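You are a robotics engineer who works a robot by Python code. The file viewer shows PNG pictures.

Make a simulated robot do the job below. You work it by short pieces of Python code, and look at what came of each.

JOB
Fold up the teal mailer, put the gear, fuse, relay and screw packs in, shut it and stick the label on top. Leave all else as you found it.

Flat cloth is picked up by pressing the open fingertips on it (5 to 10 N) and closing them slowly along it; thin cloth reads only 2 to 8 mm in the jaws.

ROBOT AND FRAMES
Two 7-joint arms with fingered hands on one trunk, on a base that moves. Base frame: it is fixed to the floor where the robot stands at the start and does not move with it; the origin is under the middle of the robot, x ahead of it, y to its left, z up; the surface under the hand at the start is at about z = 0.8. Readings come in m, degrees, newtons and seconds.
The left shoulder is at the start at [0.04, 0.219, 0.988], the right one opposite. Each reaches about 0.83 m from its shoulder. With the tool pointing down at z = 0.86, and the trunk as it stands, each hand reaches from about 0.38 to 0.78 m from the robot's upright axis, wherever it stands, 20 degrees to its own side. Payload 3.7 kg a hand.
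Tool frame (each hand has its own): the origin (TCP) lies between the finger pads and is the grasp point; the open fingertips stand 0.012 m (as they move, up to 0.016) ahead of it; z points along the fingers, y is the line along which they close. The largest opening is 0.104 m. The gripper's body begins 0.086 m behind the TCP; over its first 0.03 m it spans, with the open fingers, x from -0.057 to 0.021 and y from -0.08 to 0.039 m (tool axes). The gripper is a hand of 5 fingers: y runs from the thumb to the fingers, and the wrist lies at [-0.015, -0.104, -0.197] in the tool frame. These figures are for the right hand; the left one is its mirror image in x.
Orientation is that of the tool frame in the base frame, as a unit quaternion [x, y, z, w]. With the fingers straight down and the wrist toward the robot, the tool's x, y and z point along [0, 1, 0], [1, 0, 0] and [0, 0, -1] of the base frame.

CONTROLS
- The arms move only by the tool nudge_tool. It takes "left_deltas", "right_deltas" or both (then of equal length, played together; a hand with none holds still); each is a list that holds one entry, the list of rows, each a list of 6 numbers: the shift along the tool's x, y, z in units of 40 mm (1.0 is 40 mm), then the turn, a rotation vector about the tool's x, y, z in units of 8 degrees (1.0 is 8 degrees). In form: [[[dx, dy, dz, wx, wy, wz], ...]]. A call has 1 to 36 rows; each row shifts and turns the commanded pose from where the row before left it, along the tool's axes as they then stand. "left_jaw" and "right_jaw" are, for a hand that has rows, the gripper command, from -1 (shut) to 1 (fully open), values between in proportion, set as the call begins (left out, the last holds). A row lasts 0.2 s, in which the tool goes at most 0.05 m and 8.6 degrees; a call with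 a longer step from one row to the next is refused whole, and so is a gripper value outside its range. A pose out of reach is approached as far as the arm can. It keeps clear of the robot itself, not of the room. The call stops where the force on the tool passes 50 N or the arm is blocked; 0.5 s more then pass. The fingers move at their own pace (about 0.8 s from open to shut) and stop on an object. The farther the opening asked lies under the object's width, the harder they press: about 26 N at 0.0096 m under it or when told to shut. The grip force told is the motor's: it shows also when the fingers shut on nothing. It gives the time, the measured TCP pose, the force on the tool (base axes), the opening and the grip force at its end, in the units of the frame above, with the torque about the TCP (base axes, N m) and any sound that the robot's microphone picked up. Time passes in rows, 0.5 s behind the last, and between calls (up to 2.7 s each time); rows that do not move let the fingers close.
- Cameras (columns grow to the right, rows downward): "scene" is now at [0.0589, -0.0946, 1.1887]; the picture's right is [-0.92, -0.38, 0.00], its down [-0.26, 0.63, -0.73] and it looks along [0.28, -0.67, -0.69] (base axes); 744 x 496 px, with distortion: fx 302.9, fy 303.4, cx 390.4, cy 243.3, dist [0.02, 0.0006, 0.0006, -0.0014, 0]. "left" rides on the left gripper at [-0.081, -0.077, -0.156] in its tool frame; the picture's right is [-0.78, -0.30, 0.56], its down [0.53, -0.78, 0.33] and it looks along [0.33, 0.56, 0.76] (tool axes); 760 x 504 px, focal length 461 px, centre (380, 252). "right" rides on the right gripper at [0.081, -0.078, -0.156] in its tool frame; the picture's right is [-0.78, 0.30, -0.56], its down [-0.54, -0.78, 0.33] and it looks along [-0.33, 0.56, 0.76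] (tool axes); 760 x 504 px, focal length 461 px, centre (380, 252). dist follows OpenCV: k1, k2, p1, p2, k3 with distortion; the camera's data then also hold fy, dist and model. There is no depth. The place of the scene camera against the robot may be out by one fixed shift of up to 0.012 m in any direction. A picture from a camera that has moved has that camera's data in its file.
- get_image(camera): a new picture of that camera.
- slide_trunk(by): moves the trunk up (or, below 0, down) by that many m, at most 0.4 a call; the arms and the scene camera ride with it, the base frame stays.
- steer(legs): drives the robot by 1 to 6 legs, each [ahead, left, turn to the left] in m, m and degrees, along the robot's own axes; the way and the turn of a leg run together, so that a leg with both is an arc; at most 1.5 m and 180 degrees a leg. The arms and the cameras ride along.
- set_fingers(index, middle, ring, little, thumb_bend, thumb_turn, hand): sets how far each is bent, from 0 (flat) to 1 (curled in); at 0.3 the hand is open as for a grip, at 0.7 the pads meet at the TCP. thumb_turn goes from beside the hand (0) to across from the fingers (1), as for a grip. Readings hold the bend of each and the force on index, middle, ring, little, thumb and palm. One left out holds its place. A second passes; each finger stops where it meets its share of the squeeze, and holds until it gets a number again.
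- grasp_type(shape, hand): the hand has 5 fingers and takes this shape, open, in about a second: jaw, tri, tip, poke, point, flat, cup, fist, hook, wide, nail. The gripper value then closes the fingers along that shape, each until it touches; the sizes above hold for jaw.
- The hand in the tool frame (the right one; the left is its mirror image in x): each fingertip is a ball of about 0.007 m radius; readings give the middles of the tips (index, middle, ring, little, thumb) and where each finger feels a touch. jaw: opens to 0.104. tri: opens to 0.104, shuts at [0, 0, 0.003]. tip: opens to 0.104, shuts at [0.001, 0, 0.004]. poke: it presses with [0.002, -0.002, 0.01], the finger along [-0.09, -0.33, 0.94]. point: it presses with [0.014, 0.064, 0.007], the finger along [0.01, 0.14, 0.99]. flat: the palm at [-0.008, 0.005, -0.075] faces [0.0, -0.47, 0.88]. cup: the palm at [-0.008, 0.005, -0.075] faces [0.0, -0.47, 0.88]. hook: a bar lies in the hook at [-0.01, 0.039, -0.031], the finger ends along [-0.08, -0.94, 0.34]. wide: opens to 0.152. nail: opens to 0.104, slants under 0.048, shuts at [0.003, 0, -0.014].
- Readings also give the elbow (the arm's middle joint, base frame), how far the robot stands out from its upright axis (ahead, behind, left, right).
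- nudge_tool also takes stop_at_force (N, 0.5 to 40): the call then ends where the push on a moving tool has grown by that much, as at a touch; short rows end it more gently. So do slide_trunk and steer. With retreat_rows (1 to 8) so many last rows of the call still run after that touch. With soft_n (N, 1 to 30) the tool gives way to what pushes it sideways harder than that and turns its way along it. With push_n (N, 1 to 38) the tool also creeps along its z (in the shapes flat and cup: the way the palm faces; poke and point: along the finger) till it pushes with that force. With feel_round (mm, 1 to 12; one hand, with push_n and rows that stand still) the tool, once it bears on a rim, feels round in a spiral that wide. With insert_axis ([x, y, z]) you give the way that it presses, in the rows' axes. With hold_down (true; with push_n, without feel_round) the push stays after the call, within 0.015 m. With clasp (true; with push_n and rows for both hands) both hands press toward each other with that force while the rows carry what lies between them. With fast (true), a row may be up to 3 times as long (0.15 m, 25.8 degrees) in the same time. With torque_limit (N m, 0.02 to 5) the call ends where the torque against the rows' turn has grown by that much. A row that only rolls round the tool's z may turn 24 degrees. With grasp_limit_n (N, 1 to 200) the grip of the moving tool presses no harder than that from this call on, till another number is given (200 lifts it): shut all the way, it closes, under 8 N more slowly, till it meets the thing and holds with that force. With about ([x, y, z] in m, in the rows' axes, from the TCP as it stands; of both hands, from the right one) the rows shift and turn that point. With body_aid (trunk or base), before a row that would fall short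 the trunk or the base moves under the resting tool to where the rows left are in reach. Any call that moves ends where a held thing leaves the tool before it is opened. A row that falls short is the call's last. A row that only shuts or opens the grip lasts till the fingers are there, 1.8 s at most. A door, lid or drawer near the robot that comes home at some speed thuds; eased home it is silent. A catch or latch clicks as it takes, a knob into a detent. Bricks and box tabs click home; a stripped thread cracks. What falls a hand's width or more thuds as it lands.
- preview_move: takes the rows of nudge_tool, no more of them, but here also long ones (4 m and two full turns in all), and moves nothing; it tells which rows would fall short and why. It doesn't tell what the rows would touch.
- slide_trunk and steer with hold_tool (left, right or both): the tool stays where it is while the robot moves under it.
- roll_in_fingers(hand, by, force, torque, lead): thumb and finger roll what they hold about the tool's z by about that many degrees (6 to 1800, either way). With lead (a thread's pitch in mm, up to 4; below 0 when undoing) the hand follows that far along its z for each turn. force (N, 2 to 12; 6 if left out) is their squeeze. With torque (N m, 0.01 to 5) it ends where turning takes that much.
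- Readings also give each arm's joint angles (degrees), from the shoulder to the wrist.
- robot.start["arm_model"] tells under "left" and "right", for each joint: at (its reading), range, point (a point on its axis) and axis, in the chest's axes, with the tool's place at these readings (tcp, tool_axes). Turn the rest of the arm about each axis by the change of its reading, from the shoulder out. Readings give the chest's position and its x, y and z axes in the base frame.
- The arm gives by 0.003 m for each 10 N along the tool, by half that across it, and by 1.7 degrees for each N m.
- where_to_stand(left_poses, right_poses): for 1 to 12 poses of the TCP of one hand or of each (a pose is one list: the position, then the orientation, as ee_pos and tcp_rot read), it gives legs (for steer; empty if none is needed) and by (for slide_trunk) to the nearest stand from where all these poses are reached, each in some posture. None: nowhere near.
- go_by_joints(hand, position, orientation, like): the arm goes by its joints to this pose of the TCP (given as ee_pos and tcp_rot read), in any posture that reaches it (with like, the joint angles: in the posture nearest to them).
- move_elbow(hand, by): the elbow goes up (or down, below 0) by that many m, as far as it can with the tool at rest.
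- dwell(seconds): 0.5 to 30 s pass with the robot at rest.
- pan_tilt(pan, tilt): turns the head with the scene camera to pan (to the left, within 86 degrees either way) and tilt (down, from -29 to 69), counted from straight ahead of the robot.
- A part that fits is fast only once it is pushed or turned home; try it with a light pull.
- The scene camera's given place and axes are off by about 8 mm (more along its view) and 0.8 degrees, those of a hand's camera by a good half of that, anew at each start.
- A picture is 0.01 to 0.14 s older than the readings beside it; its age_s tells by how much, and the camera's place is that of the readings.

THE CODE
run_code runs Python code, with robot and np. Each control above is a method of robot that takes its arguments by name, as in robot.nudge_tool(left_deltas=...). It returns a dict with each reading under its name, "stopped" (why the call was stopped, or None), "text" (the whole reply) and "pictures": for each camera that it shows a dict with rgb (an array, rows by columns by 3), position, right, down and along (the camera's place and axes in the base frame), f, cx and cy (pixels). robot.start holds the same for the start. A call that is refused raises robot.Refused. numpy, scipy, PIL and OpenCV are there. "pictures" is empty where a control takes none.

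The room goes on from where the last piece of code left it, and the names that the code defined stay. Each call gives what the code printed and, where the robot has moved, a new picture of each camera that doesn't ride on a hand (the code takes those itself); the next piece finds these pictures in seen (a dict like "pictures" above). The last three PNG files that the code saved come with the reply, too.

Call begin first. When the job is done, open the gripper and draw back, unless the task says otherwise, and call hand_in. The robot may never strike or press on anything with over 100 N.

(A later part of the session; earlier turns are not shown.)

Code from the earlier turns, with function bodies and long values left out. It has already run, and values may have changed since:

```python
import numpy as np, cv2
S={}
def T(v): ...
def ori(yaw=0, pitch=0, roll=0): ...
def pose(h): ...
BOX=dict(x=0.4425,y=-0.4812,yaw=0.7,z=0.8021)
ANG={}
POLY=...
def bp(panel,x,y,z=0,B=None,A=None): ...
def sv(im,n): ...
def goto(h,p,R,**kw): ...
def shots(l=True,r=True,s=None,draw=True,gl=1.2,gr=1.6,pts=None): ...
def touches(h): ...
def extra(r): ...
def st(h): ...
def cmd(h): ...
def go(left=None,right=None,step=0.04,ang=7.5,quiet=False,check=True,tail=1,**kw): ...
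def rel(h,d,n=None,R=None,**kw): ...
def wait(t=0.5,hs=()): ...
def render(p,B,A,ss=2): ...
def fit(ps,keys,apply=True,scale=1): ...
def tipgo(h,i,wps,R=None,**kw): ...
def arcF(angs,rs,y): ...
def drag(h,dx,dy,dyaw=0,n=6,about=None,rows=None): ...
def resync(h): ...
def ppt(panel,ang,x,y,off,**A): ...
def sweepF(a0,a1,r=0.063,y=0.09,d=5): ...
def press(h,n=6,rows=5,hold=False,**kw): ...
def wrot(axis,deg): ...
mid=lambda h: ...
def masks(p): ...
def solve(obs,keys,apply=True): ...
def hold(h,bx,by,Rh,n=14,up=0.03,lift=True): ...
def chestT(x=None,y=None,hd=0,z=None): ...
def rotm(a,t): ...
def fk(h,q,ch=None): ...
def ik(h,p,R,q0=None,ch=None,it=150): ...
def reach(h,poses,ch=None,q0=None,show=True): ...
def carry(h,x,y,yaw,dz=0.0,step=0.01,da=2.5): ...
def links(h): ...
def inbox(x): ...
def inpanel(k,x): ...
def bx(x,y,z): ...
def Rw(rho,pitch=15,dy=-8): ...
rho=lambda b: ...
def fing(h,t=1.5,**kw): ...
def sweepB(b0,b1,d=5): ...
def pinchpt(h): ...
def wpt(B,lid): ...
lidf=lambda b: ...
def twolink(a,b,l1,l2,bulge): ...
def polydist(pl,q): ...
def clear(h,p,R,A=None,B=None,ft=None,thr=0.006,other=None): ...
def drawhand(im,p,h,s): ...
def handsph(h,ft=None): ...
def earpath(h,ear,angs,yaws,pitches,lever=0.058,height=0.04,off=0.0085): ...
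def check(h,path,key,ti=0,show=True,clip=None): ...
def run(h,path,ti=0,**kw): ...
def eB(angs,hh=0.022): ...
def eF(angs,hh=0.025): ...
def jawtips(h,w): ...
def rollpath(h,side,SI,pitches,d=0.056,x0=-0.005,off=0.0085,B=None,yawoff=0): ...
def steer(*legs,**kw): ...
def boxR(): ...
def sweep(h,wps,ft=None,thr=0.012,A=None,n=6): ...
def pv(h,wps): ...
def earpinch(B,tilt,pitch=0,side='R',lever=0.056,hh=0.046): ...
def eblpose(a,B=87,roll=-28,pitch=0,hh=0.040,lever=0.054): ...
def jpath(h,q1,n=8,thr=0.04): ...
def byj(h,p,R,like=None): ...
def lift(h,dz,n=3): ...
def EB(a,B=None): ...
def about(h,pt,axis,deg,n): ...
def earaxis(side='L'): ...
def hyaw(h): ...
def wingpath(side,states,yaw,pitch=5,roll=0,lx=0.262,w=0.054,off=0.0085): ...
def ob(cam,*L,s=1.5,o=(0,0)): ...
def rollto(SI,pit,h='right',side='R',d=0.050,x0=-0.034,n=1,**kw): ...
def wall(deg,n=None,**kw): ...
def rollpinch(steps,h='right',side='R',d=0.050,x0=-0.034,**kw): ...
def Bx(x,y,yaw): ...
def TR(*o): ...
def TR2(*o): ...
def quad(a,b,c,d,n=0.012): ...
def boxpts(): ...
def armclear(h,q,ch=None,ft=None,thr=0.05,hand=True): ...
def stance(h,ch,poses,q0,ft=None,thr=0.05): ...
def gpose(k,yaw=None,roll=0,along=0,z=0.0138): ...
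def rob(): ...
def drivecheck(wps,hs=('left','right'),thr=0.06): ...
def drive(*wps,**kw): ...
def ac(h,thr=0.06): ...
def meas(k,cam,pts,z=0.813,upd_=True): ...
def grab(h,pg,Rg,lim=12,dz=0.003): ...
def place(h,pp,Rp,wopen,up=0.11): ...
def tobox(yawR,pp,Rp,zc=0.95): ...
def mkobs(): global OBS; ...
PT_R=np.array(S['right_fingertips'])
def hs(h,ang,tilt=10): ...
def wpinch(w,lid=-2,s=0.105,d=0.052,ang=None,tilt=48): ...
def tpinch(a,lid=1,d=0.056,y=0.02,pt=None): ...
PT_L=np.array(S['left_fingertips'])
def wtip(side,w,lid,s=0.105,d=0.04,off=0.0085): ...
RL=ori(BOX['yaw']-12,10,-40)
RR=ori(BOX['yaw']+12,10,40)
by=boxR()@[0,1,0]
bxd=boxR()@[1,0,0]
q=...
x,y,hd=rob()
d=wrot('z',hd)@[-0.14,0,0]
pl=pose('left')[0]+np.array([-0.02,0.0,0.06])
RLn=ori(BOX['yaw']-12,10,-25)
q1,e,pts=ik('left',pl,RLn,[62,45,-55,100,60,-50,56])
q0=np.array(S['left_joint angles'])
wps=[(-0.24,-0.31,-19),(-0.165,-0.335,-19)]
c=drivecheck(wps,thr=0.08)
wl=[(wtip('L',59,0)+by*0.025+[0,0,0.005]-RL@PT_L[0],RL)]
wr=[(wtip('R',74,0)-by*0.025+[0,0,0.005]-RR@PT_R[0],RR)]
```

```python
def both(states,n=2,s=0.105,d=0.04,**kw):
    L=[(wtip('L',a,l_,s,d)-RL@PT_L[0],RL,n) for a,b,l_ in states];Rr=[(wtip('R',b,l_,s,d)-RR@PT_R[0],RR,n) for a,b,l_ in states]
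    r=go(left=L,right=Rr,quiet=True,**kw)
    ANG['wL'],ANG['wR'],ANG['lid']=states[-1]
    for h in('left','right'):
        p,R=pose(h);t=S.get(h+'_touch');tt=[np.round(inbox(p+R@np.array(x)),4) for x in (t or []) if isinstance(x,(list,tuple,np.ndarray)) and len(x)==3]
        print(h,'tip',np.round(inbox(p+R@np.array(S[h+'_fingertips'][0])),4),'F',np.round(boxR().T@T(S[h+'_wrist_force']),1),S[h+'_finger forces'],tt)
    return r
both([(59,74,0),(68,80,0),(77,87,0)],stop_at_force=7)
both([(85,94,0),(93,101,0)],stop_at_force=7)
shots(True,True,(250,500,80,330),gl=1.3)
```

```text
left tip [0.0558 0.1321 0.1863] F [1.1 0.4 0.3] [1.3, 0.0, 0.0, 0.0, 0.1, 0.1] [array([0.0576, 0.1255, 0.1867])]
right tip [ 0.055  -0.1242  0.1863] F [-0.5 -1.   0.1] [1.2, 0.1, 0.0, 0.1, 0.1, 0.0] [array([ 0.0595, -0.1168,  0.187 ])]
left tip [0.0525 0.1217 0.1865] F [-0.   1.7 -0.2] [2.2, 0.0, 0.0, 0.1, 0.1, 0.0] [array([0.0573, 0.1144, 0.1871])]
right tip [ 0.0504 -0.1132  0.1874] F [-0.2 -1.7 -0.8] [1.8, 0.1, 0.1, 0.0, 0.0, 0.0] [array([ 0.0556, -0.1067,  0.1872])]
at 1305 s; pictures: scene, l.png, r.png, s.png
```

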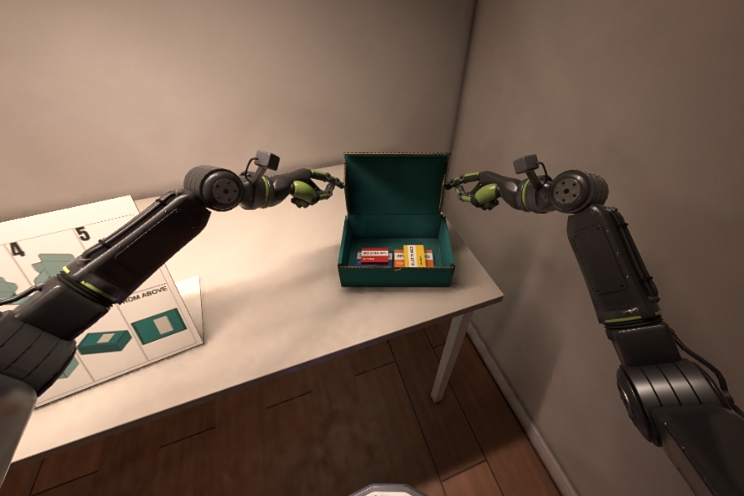

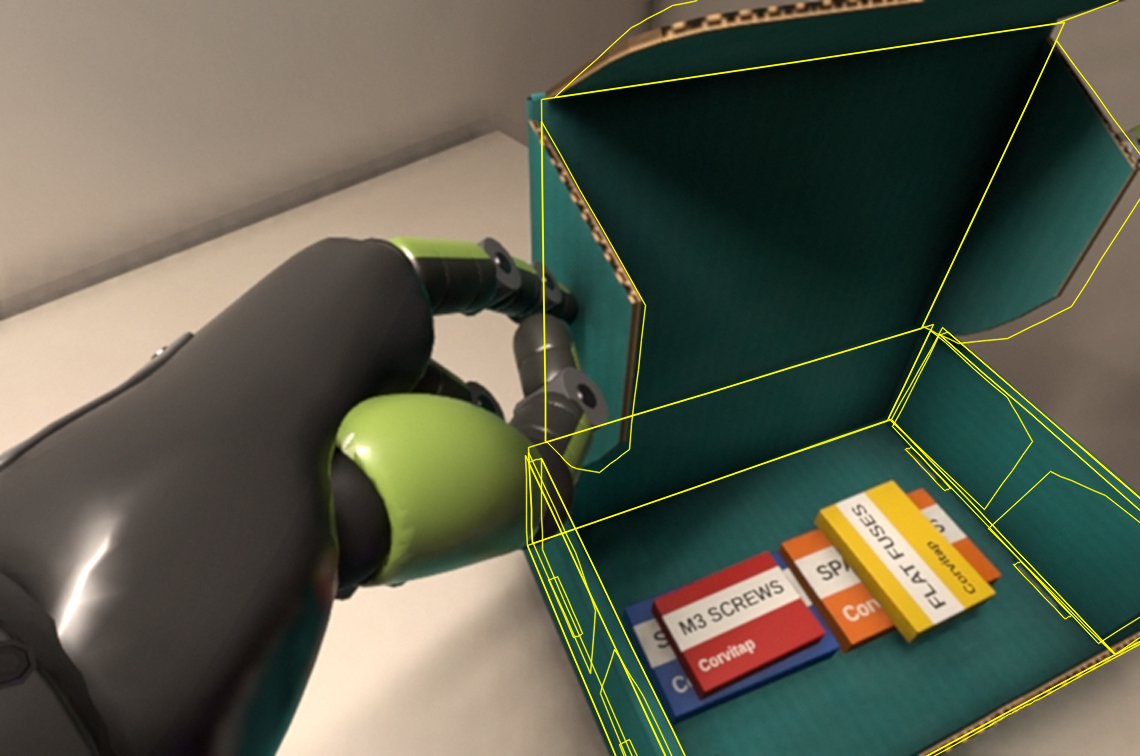

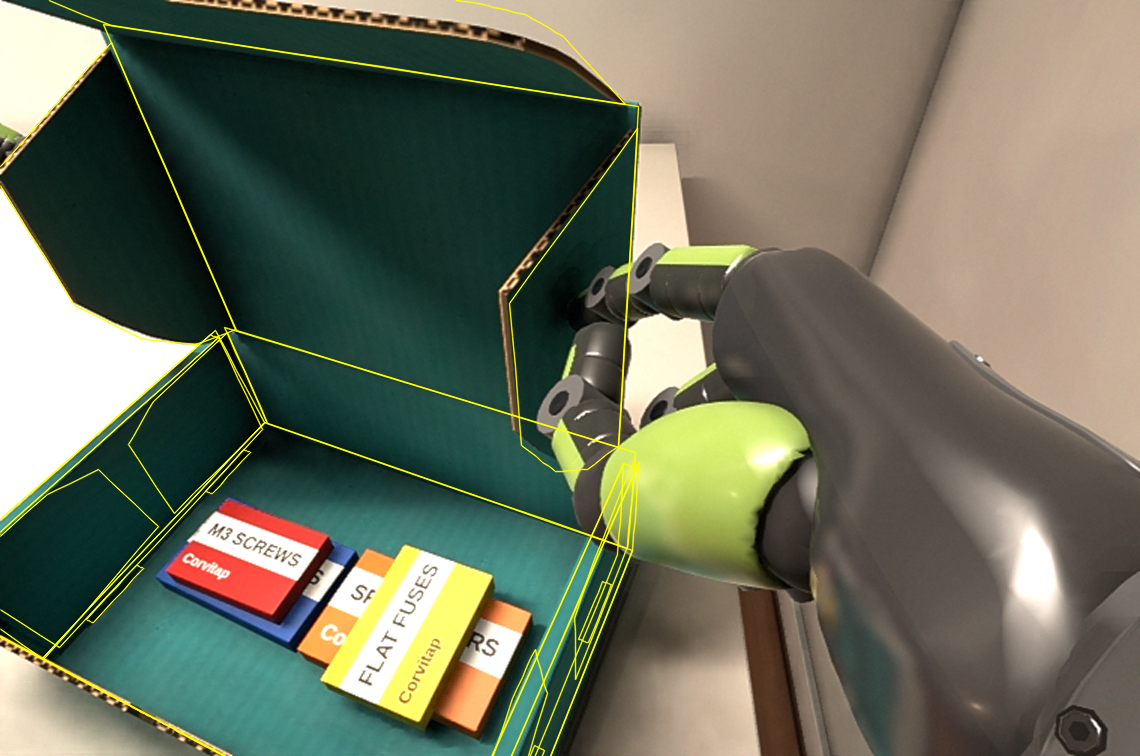

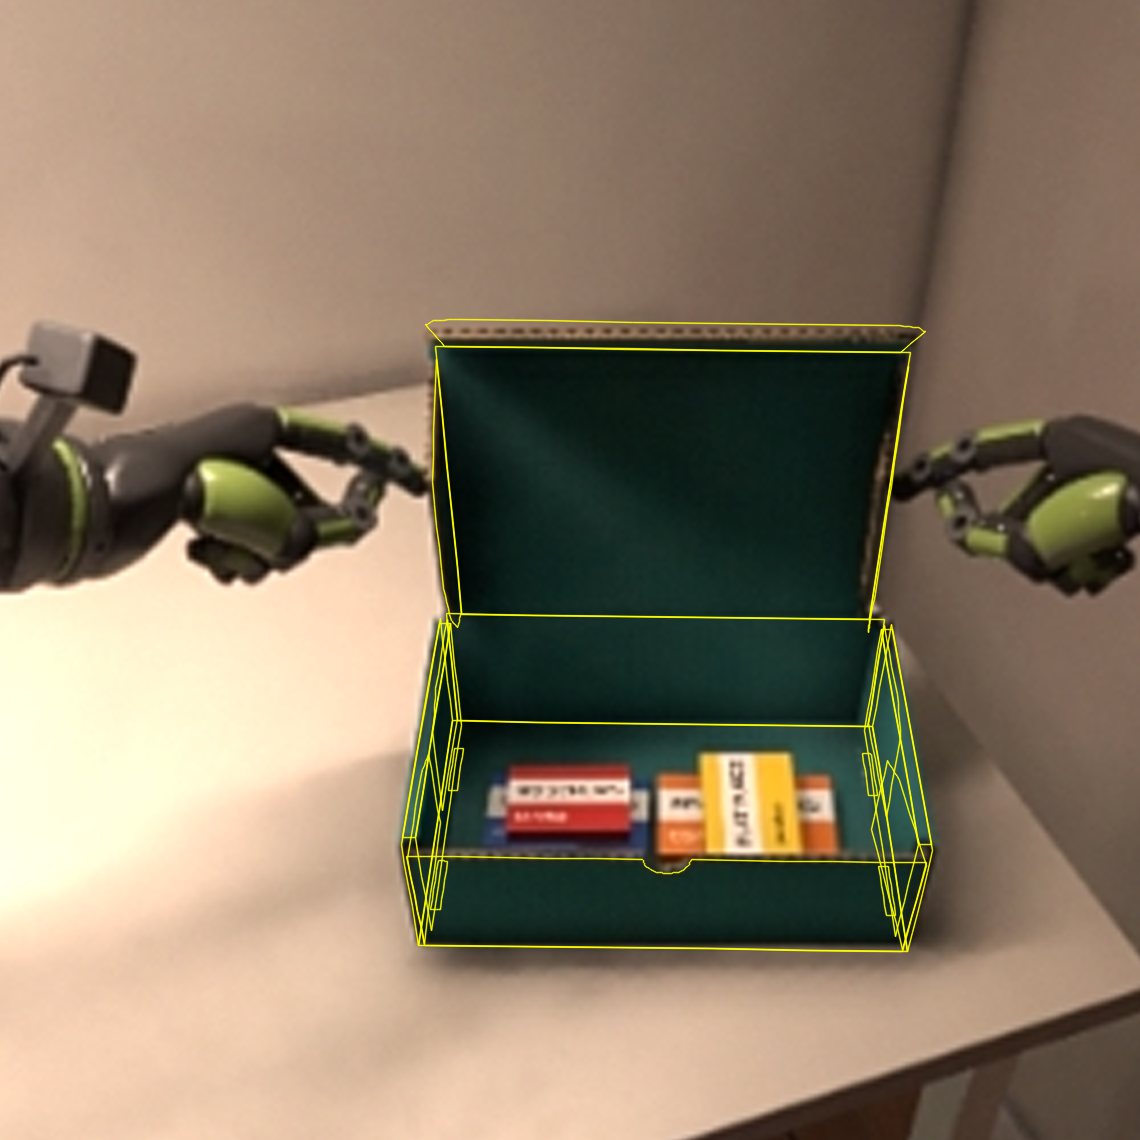

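```python
both([(94,101,4),(94,101,9),(94,101,14)],stop_at_force=7)
shots(True,True,(250,500,80,330),gl=1.3)
```

```text
left tip [0.0261 0.1196 0.1752] F [0.1 1.6 0. ] [1.1, 0.0, 0.0, 0.0, 0.0, 0.0] [array([0.0318, 0.1123, 0.1754])]
right tip [ 0.0266 -0.112   0.1745] F [ 1.  -0.2  0.8] [0.8, 0.1, 0.0, 0.1, 0.0, 0.1] [array([ 0.0308, -0.1042,  0.1751])]
at 1306 s; pictures: scene, l.png, r.png, s.png
```

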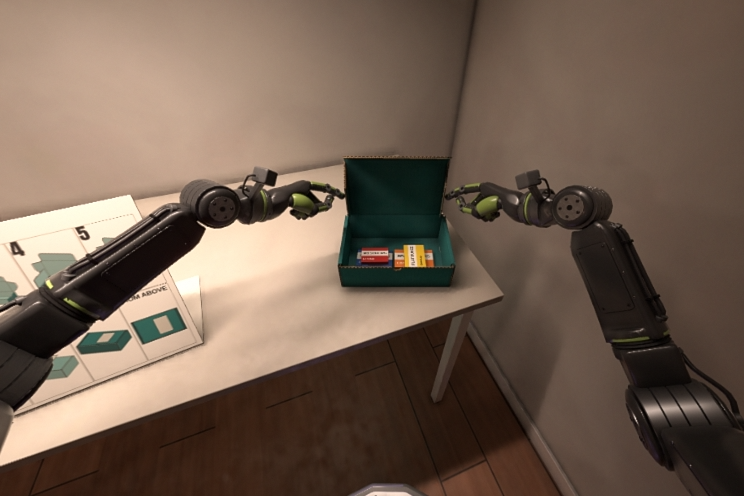

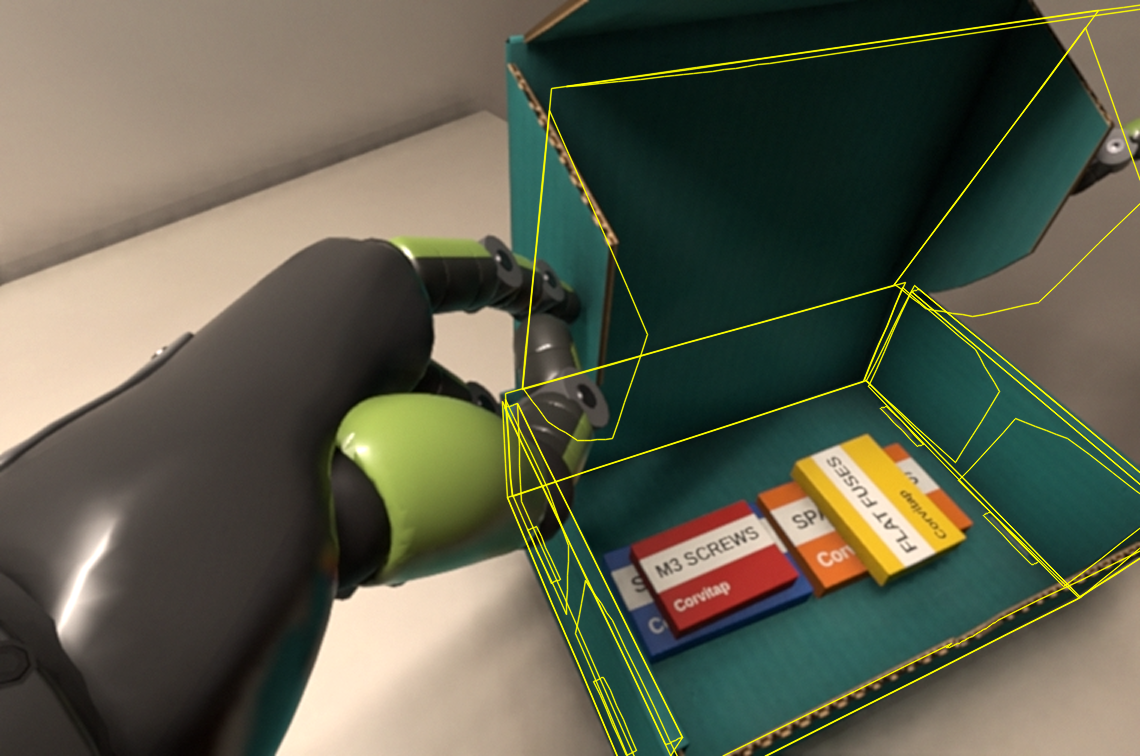

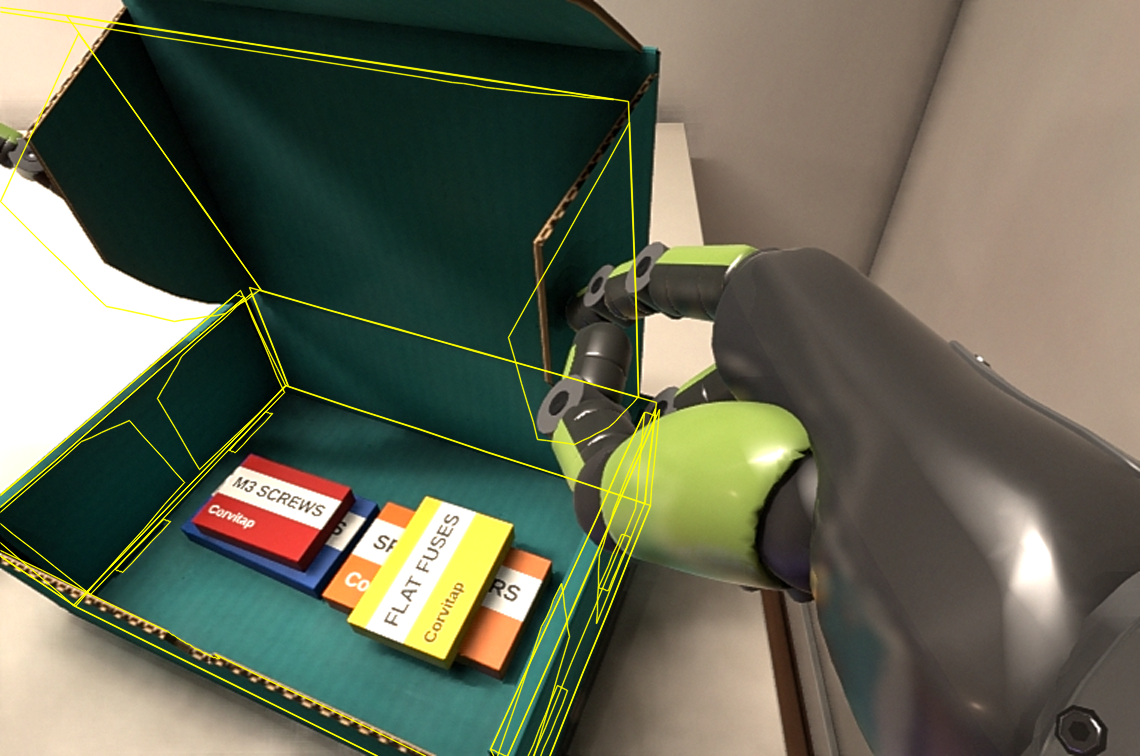

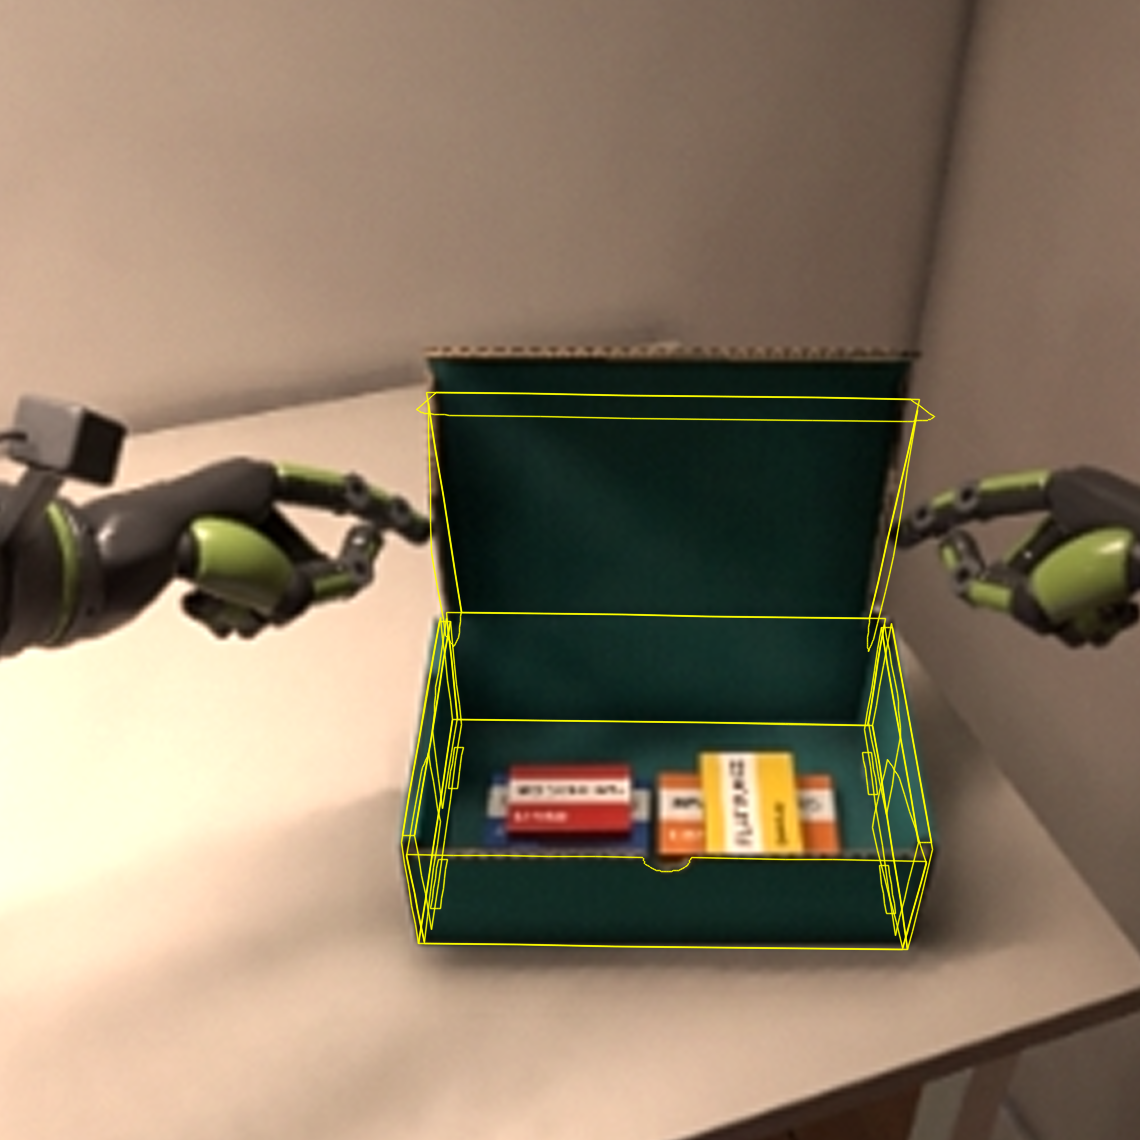

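```python
pl,_=cmd('left');pr,_=cmd('right')
go(left=[(pl+by*0.02+bxd*0.006,RL,3),(pl+by*0.05+bxd*0.01,RL,3)],right=[(pr-by*0.02+bxd*0.003,RR,3),(pr-by*0.045+bxd*0.005,RR,3)])
ANG.update(lid=1,wL=60,wR=74,tuck=58)
shots(True,True,None,gl=1.3)
Rh=ori(BOX['yaw']-35,8);th=bx(0.0,0.048,0.034);phl=th-Rh@PT_L[0]
w=[(bx(-0.09,0.17,0.17),ori(BOX['yaw']-25,10,-15)),(phl+[0,0,0.075],Rh),(phl+[0,0,0.006],Rh)]
print(pv('left',w),sweep('left',w,thr=0.015));stance('left',chestT(),w,S['left_joint angles'],thr=0.06)
def wover(w): 
    f=np.clip((w-70)/70,0,1);R=ori(BOX['yaw']+12+5*f,10+22*f,40-22*f)
    return wtip('R',w,1,s=0.085,d=0.056)-R@PT_R[0],R
for w_ in (70,90,110,125,140):
    p,R=wover(w_);print(w_,clear('right',p,R,{'wR':max(w_,74)},thr=0.014,other=(phl,Rh)))
```

```text
L p[ 0.4724 -0.3653  0.9593] err[ 1.8 -0.2 -0.1] z[-0.18 -0.63 -0.75] y[ 0.9  -0.41  0.13] F[ 0.9 -0.1  0. ] w0.0001 ff[0.0, 0.0, 0.0, 0.0, 0.0, 0.1] el[0.2  0.01 1.05] q[54, 48, -50, 84, 87, -43, 24]
R p[ 0.3482 -0.703   0.9586] err[ 1.   1.3 -1. ] z[ 0.25  0.61 -0.75] y[ 0.96 -0.23  0.13] F[-0.7  0.   0.1] w0.0959 ff[0.0, 0.1, 0.0, 0.0, 0.1, 0.0] el[-0.07 -0.76  0.97] q[39, 29, -14, 85, 66, -66, 18]
every row is in reach {'f0/wL': (8, 0), 'f2/rL': (-6, 2), 'f2/IL': (-6, 2), 'thenar/F': (0, 2), 'f2/eFL': (-2, 2), 'f2/SL': (-2, 2), 'f3/SL': (-9, 2), 'thenar/rL': (2, 2), 'f3/rL': (-8, 2), 'thenar/IL': (2, 2), 'f3/IL': (-5, 2), 'th/F': (3, 2), 'th/eFL': (8, 2), 'thenar/eFL': (5, 2), 'f3/eFL': (-1, 2), 'f1/eFL': (8, 2), 'th/SL': (11, 2), 'thenar/SL': (7, 2), 'f1/SL': (8, 2), 'th/rL': (5, 2), 'f1/rL': (3, 2), 'th/IL': (5, 2), 'f1/IL': (3, 2), 'f3/eBL': (15, 2)}
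  err0.000 [ 61  53 -58 104  69 -54  27] sh [-0.05 -0.14  1.17] el [0.2  0.03 1.08] wr [ 0.35 -0.22  1.14] {}
  err0.000 [ 64  34 -67  89  55 -53  18] sh [-0.05 -0.14  1.17] el [ 0.23 -0.06  1.06] wr [ 0.36 -0.33  1.08] {'hand/box': 32}
  err0.000 [ 57  33 -69  84  51 -45  17] sh [-0.05 -0.14  1.17] el [ 0.22 -0.07  1.03] wr [ 0.36 -0.33  1.01] {'hand/box': -4}
70 {'f0/wR': 4}
90 {'f0/wR': 0}
110 {'f0/wR': 0}
125 {'f0/wR': 1}
140 {'f0/wR': 1}
at 1308 s; pictures: scene, l.png, r.png
```

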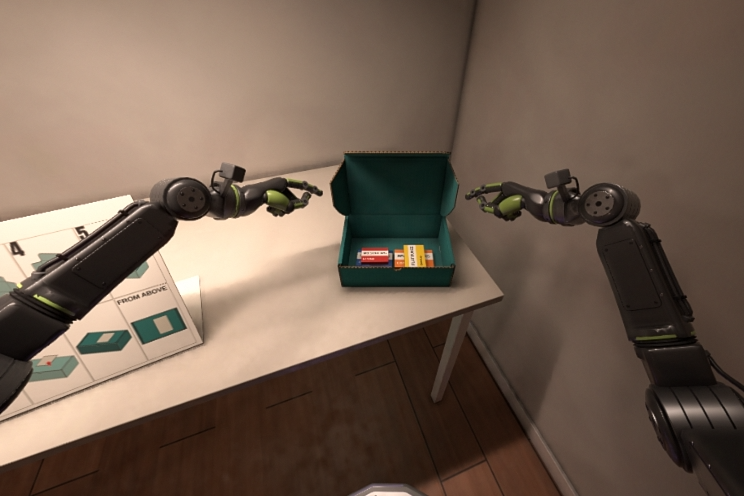

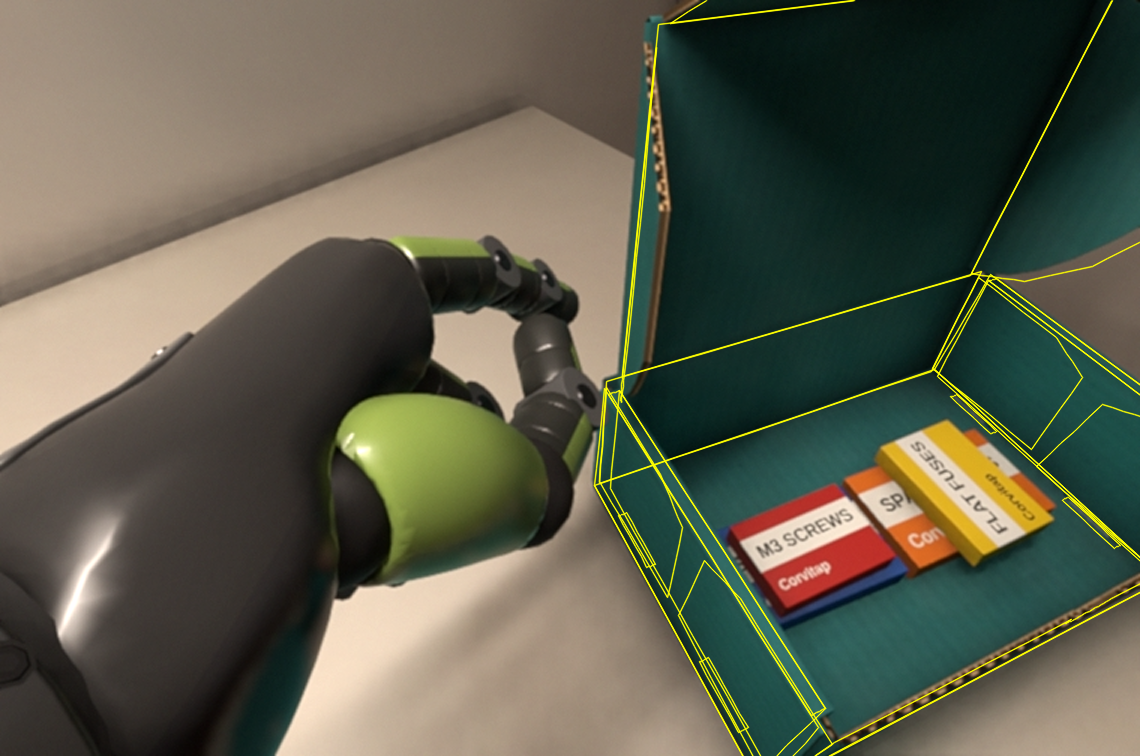

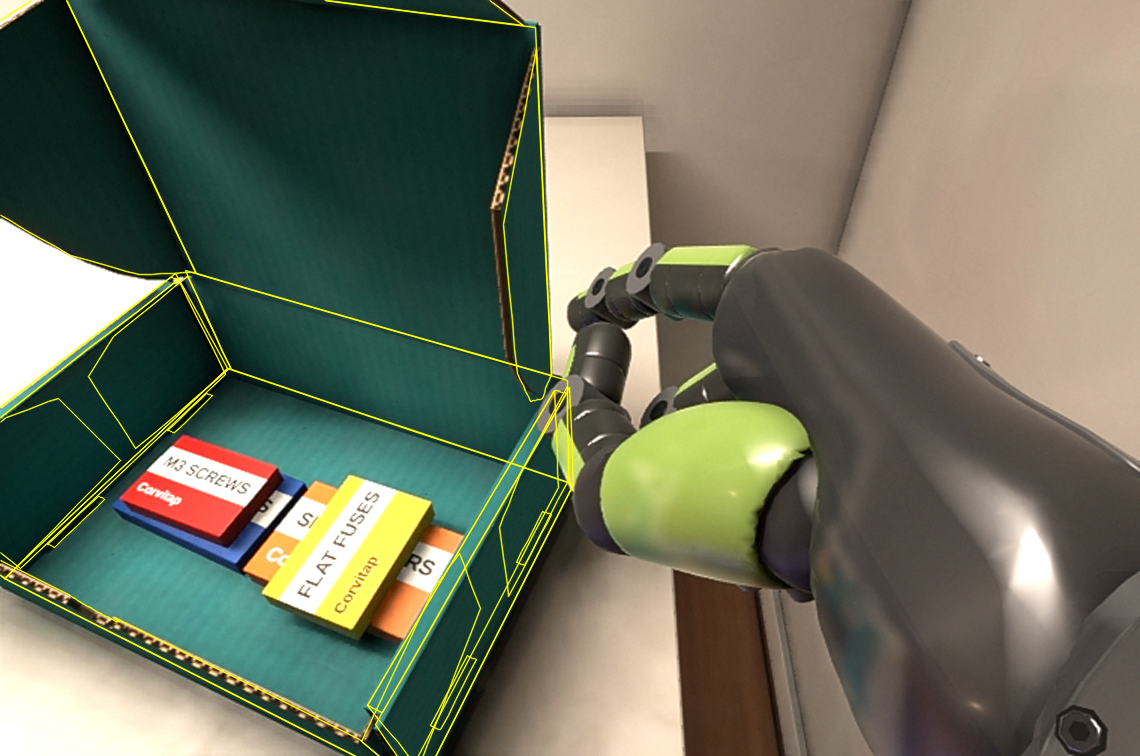

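```python
ANG.update(wL=66,wR=77)
for x_,y_,yw,pt in ((0.052,-0.012,-22,-3),(0.052,-0.012,-30,-5),(0.05,-0.02,-25,-6)):
    Rh=ori(BOX['yaw']+yw,pt);th=bx(x_,y_,0.0095);phl=th-Rh@PT_L[0]
    print(yw,pt,clear('left',phl,Rh,thr=0.018,other=(np.zeros(3),np.eye(3))),'thumb',inbox(phl+Rh@PT_L[4]),'knuckle',inbox(phl+Rh@[0.0098,0.02,-0.023]))
    for w_ in (110,140):
        p,R=wover(w_);print('   ',w_,clear('right',p,R,{'wR':w_},thr=0.0,other=(phl,Rh)),clear('left',phl,Rh,{'wR':w_},thr=0.018,other=(p,R)))
```

```text
-22 -3 {'f0/base': 1, 'table:f0': 4} thumb [ 0.022  -0.0045  0.0381] knuckle [0.0224 0.0253 0.035 ]
    110 {} {'f0/base': 1, 'table:f0': 4}
    140 {} {'f0/base': 1, 'table:f0': 4}
-30 -5 {'f0/base': 1, 'table:f0': 4} thumb [ 0.0242 -0.0009  0.0392] knuckle [0.0287 0.0286 0.0364]
    110 {} {'f0/base': 1, 'table:f0': 4}
    140 {} {'f0/base': 1, 'table:f0': 4}
-25 -6 {'f0/base': 1, 'table:f0': 4} thumb [ 0.0218 -0.0116  0.0397] knuckle [0.0237 0.0182 0.0371]
    110 {} {'f0/base': 1, 'table:f0': 4}
    140 {} {'f0/base': 1, 'table:f0': 4}
at 1308 s; pictures: none, as the robot has not moved
```

```python
Rh=ori(BOX['yaw']-28,-5);th=bx(0.052,-0.012,0.0095);phl=th-Rh@PT_L[0]
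w=[(bx(-0.10,0.17,0.17),ori(BOX['yaw']-20,8,-20)),(bx(-0.09,0.06,0.14),Rh),(phl+[0,0,0.08],Rh),(phl+[0,0,0.010],Rh)]
print(pv('left',w),sweep('left',w,thr=0.015))
go(left=w,step=0.03,ang=6)
rel('left',[0,0,-0.008],2,quiet=True)
press('left',10,6,hold=True)
go(right=[wover(72)+(4,)],quiet=True)
r=go(right=[wover(w_)+(2,) for w_ in (85,98,110,122,133)],stop_at_force=6)
ANG['wR']=133;st('left')
shots(True,True,(250,500,80,330),gl=1.3)
```

```text
every row is in reach {'f0/wL': (15, 0), 'f0/base': (11, 3), 'table:f0': (14, 3)}
L p[ 0.4465 -0.5186  0.8287] err[1.9 2.8 1.3] z[-0.06  0.07 -1.  ] y[ 0.68 -0.73 -0.09] F[ 0.8 -0.9  0.5] w0.0001 ff[0.0, 0.0, 0.0, 0.0, 0.0, 0.0] el[ 0.23 -0.2   1.06] q[67, 10, -72, 54, 56, -56, 16]
L p[ 0.4468 -0.5221  0.8135] z[-0.05  0.04 -1.  ] y[ 0.68 -0.73 -0.06] F[-2.2  3.1  9.5] w0.0962 ff[9.5, 0.1, 0.0, 0.0, 0.0, 0.0] el[ 0.23 -0.2   1.05] q[66, 10, -72, 52, 55, -53, 15]
     touch [(0, array([-0.0146,  0.0657,  0.0063]), array([ 0.4803, -0.5799,  0.8031]))]
R p[ 0.391  -0.6391  0.934 ] err[ 0.4 -0.9  0. ] z[ 0.51  0.28 -0.81] y[ 0.86 -0.21  0.47] F[-1.2 -1.8  0. ] w0.0959 ff[1.9, 0.1, 0.0, 0.0, 0.1, 0.0] el[-0.07 -0.71  0.93] q[31, 20, -22, 96, 30, -48, 23]
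     touch [(0, array([0.0185, 0.068 , 0.0054]), array([ 0.4528, -0.6348,  0.968 ]))]
L p[ 0.446  -0.5227  0.8113] z[-0.05  0.04 -1.  ] y[ 0.68 -0.73 -0.06] F[-0.4  1.1  9.4] w0.0962 ff[8.9, 0.1, 0.1, 0.0, 0.0, 0.0] el[ 0.23 -0.21  1.05] q[65, 9, -72, 52, 55, -52, 15]
     touch [(0, array([-0.0152,  0.0674,  0.0046]), array([ 0.4803, -0.5821,  0.8025]))]
at 1319 s; pictures: scene, l.png, r.png, s.png
```

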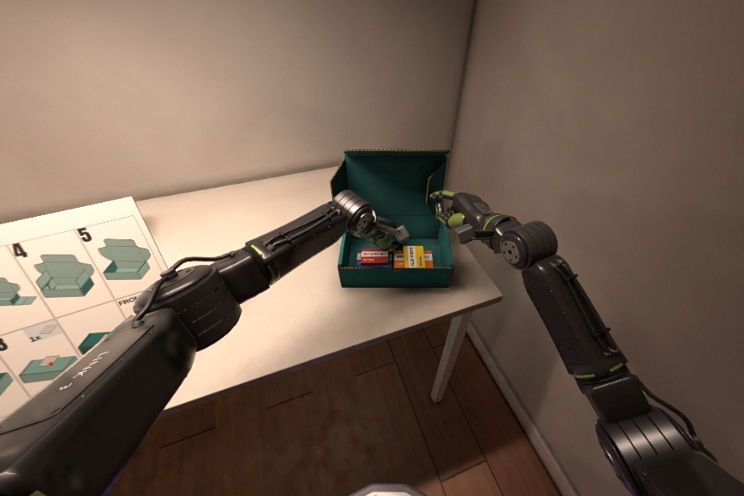

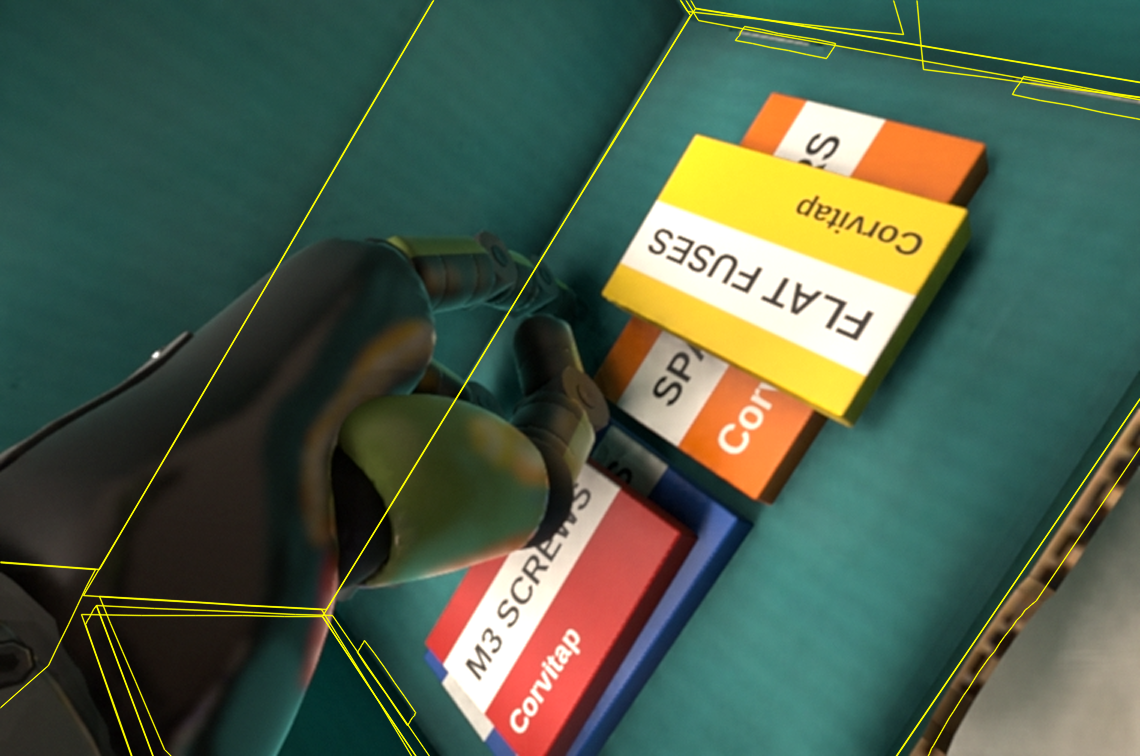

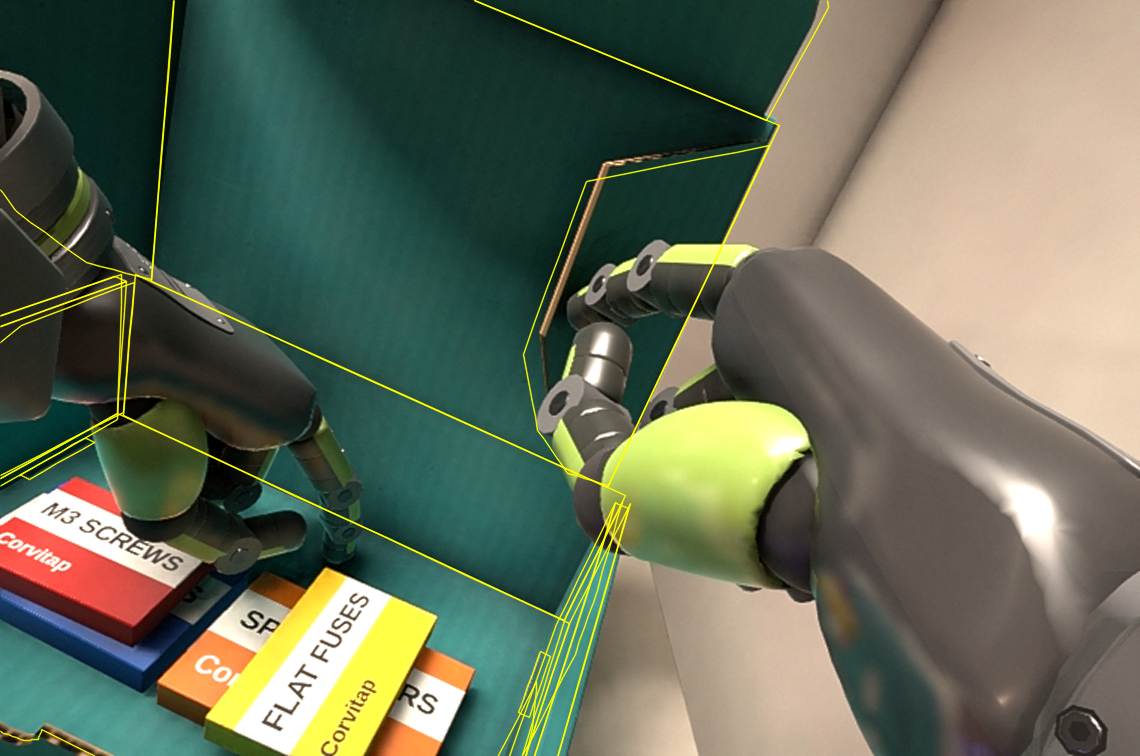

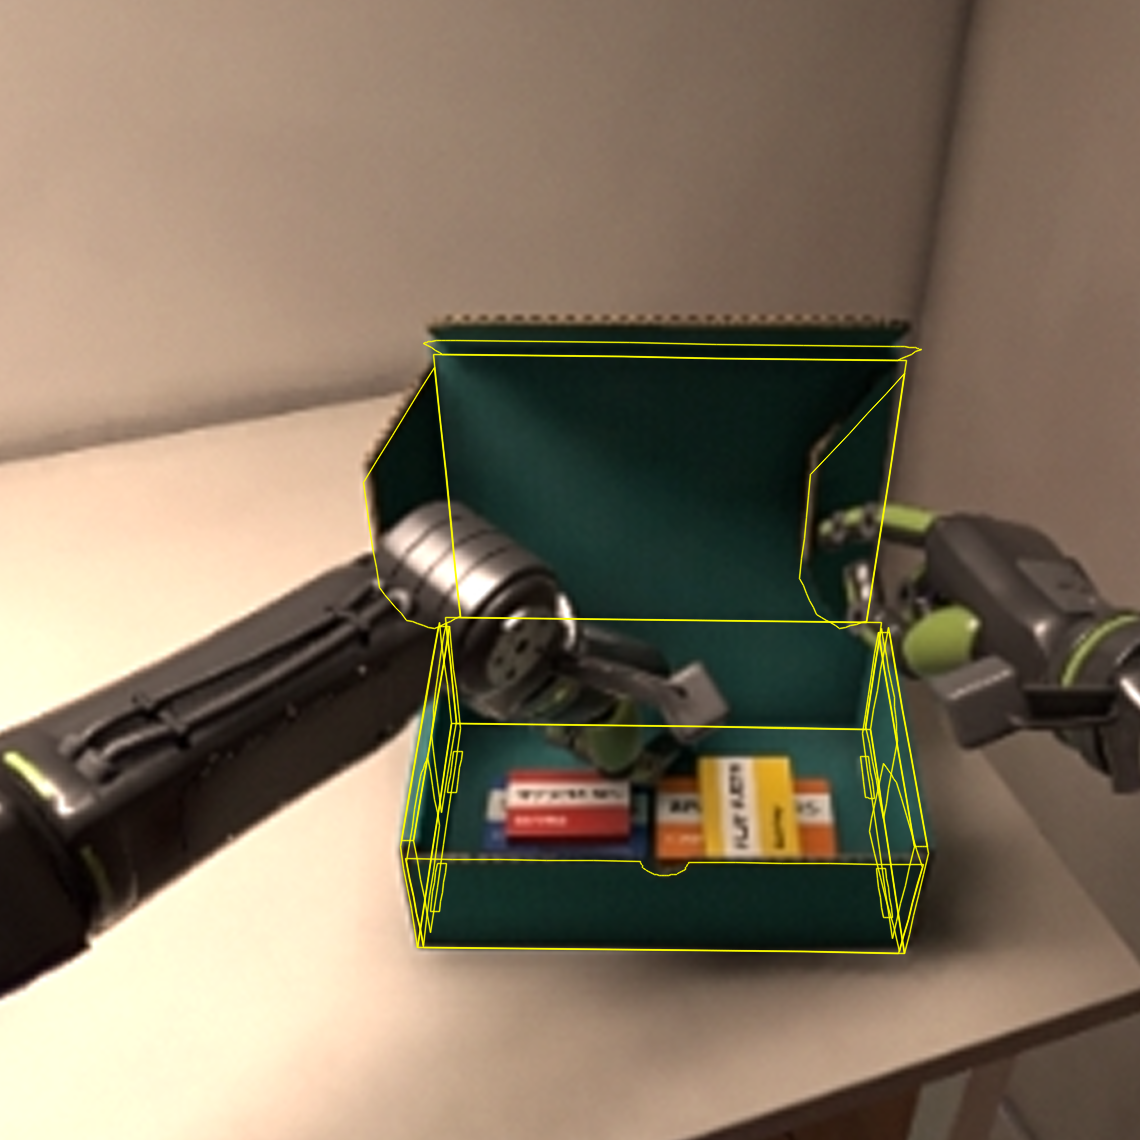

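```python
import inspect
print(POLY)
print(RL,RR)
st('left');st('right')
shots(s=(150,620,100,420))
```

```text
{'base': [(-0.082, -0.125), (0.082, -0.125), (0.082, 0.125), (-0.082, 0.125)], 'F': [(-0.082, -0.122), (-0.159, -0.122), (np.float64(-0.159), np.float64(-0.0115)), (np.float64(-0.15325), np.float64(-0.009959292143521046)), (np.float64(-0.14904070785647897), np.float64(-0.005750000000000001)), (np.float64(-0.1475), np.float64(-7.041719095097281e-19)), (np.float64(-0.14904070785647897), np.float64(0.005749999999999997)), (np.float64(-0.15325), np.float64(0.009959292143521042)), (np.float64(-0.159), np.float64(0.0115)), (-0.159, 0.122), (-0.082, 0.122)], 'B': [(0.082, -0.122), (0.161, -0.122), (0.161, 0.122), (0.082, 0.122)], 'lid': [(0.161, -0.1135), (0.32, -0.1135), (0.32, 0.1135), (0.161, 0.1135)], 'tuck': [(0.32, -0.109), (0.378, -0.109), (0.389, -0.104), (0.393, -0.093), (0.393, 0.093), (0.389, 0.104), (0.378, 0.109), (0.32, 0.109)], 'eFL': [(-0.084, 0.122), (-0.084, 0.199), (-0.142, 0.199), (-0.153, 0.177), (-0.157, 0.122)], 'eBL': [(0.084, 0.122), (0.084, 0.199), (0.142, 0.199), (0.153, 0.177), (0.157, 0.122)], 'wL': [(0.162, 0.1135), (0.172, 0.14), (0.195, 0.164), (0.228, 0.1825), (0.288, 0.1825), (0.313, 0.1135)], 'SL': [(-0.082, 0.125), (0.082, 0.125), (0.082, 0.204), (-0.082, 0.204)], 'rL': [(-0.078, 0.204), (0.078, 0.204), (0.078, 0.21), (-0.078, 0.21)], 'IL': [(-0.078, 0.21), (0.078, 0.21), (0.075, 0.286), (-0.075, 0.286)], 'slotBL': [(0.026, 0.1165), (0.059, 0.1165), (0.059, 0.1215), (0.026, 0.1215)], 'slotFL': [(-0.026, 0.1165), (-0.059, 0.1165), (-0.059, 0.1215), (-0.026, 0.1215)], 'eFR': [(-0.084, -0.122), (-0.084, -0.199), (-0.142, -0.199), (-0.153, -0.177), (-0.157, -0.122)], 'eBR': [(0.084, -0.122), (0.084, -0.199), (0.142, -0.199), (0.153, -0.177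), (0.157, -0.122)], 'wR': [(0.162, -0.1135), (0.172, -0.14), (0.195, -0.164), (0.228, -0.1825), (0.288, -0.1825), (0.313, -0.1135)], 'SR': [(-0.082, -0.125), (0.082, -0.125), (0.082, -0.204), (-0.082, -0.204)], 'rR': [(-0.078, -0.204), (0.078, -0.204), (0.078, -0.21), (-0.078, -0.21)], 'IR': [(-0.078, -0.21), (0.078, -0.21), (0.075, -0.286), (-0.075, -0.286)], 'slotBR': [(0.026, -0.1165), (0.059, -0.1165), (0.059, -0.1215), (0.026, -0.1215)], 'slotFR': [(-0.026, -0.1165), (-0.059, -0.1165), (-0.059, -0.1215), (-0.026, -0.1215)]}
[[ 0.3961  0.9007 -0.1787]
 [ 0.6557 -0.4137 -0.6316]
 [-0.6428  0.133  -0.7544]] [[ 0.0952  0.9633  0.2509]
 [ 0.7601 -0.2331  0.6065]
 [ 0.6428  0.133  -0.7544]]
L p[ 0.446  -0.5227  0.8113] z[-0.05  0.04 -1.  ] y[ 0.68 -0.73 -0.06] F[-0.4  1.1  9.4] w0.0962 ff[8.9, 0.1, 0.1, 0.0, 0.0, 0.0] el[ 0.23 -0.21  1.05] q[65, 9, -72, 52, 55, -52, 15]
     touch [(0, array([-0.0152,  0.0674,  0.0046]), array([ 0.4803, -0.5821,  0.8025]))]
R p[ 0.391  -0.6391  0.934 ] err[ 0.4 -0.9  0. ] z[ 0.51  0.28 -0.81] y[ 0.86 -0.21  0.47] F[-1.2 -1.8  0. ] w0.0959 ff[1.9, 0.1, 0.0, 0.0, 0.1, 0.0] el[-0.07 -0.71  0.93] q[31, 20, -22, 96, 30, -48, 23]
     touch [(0, array([0.0185, 0.068 , 0.0054]), array([ 0.4528, -0.6348,  0.968 ]))]
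at 1319 s; pictures: l.png, r.png, s.png
```

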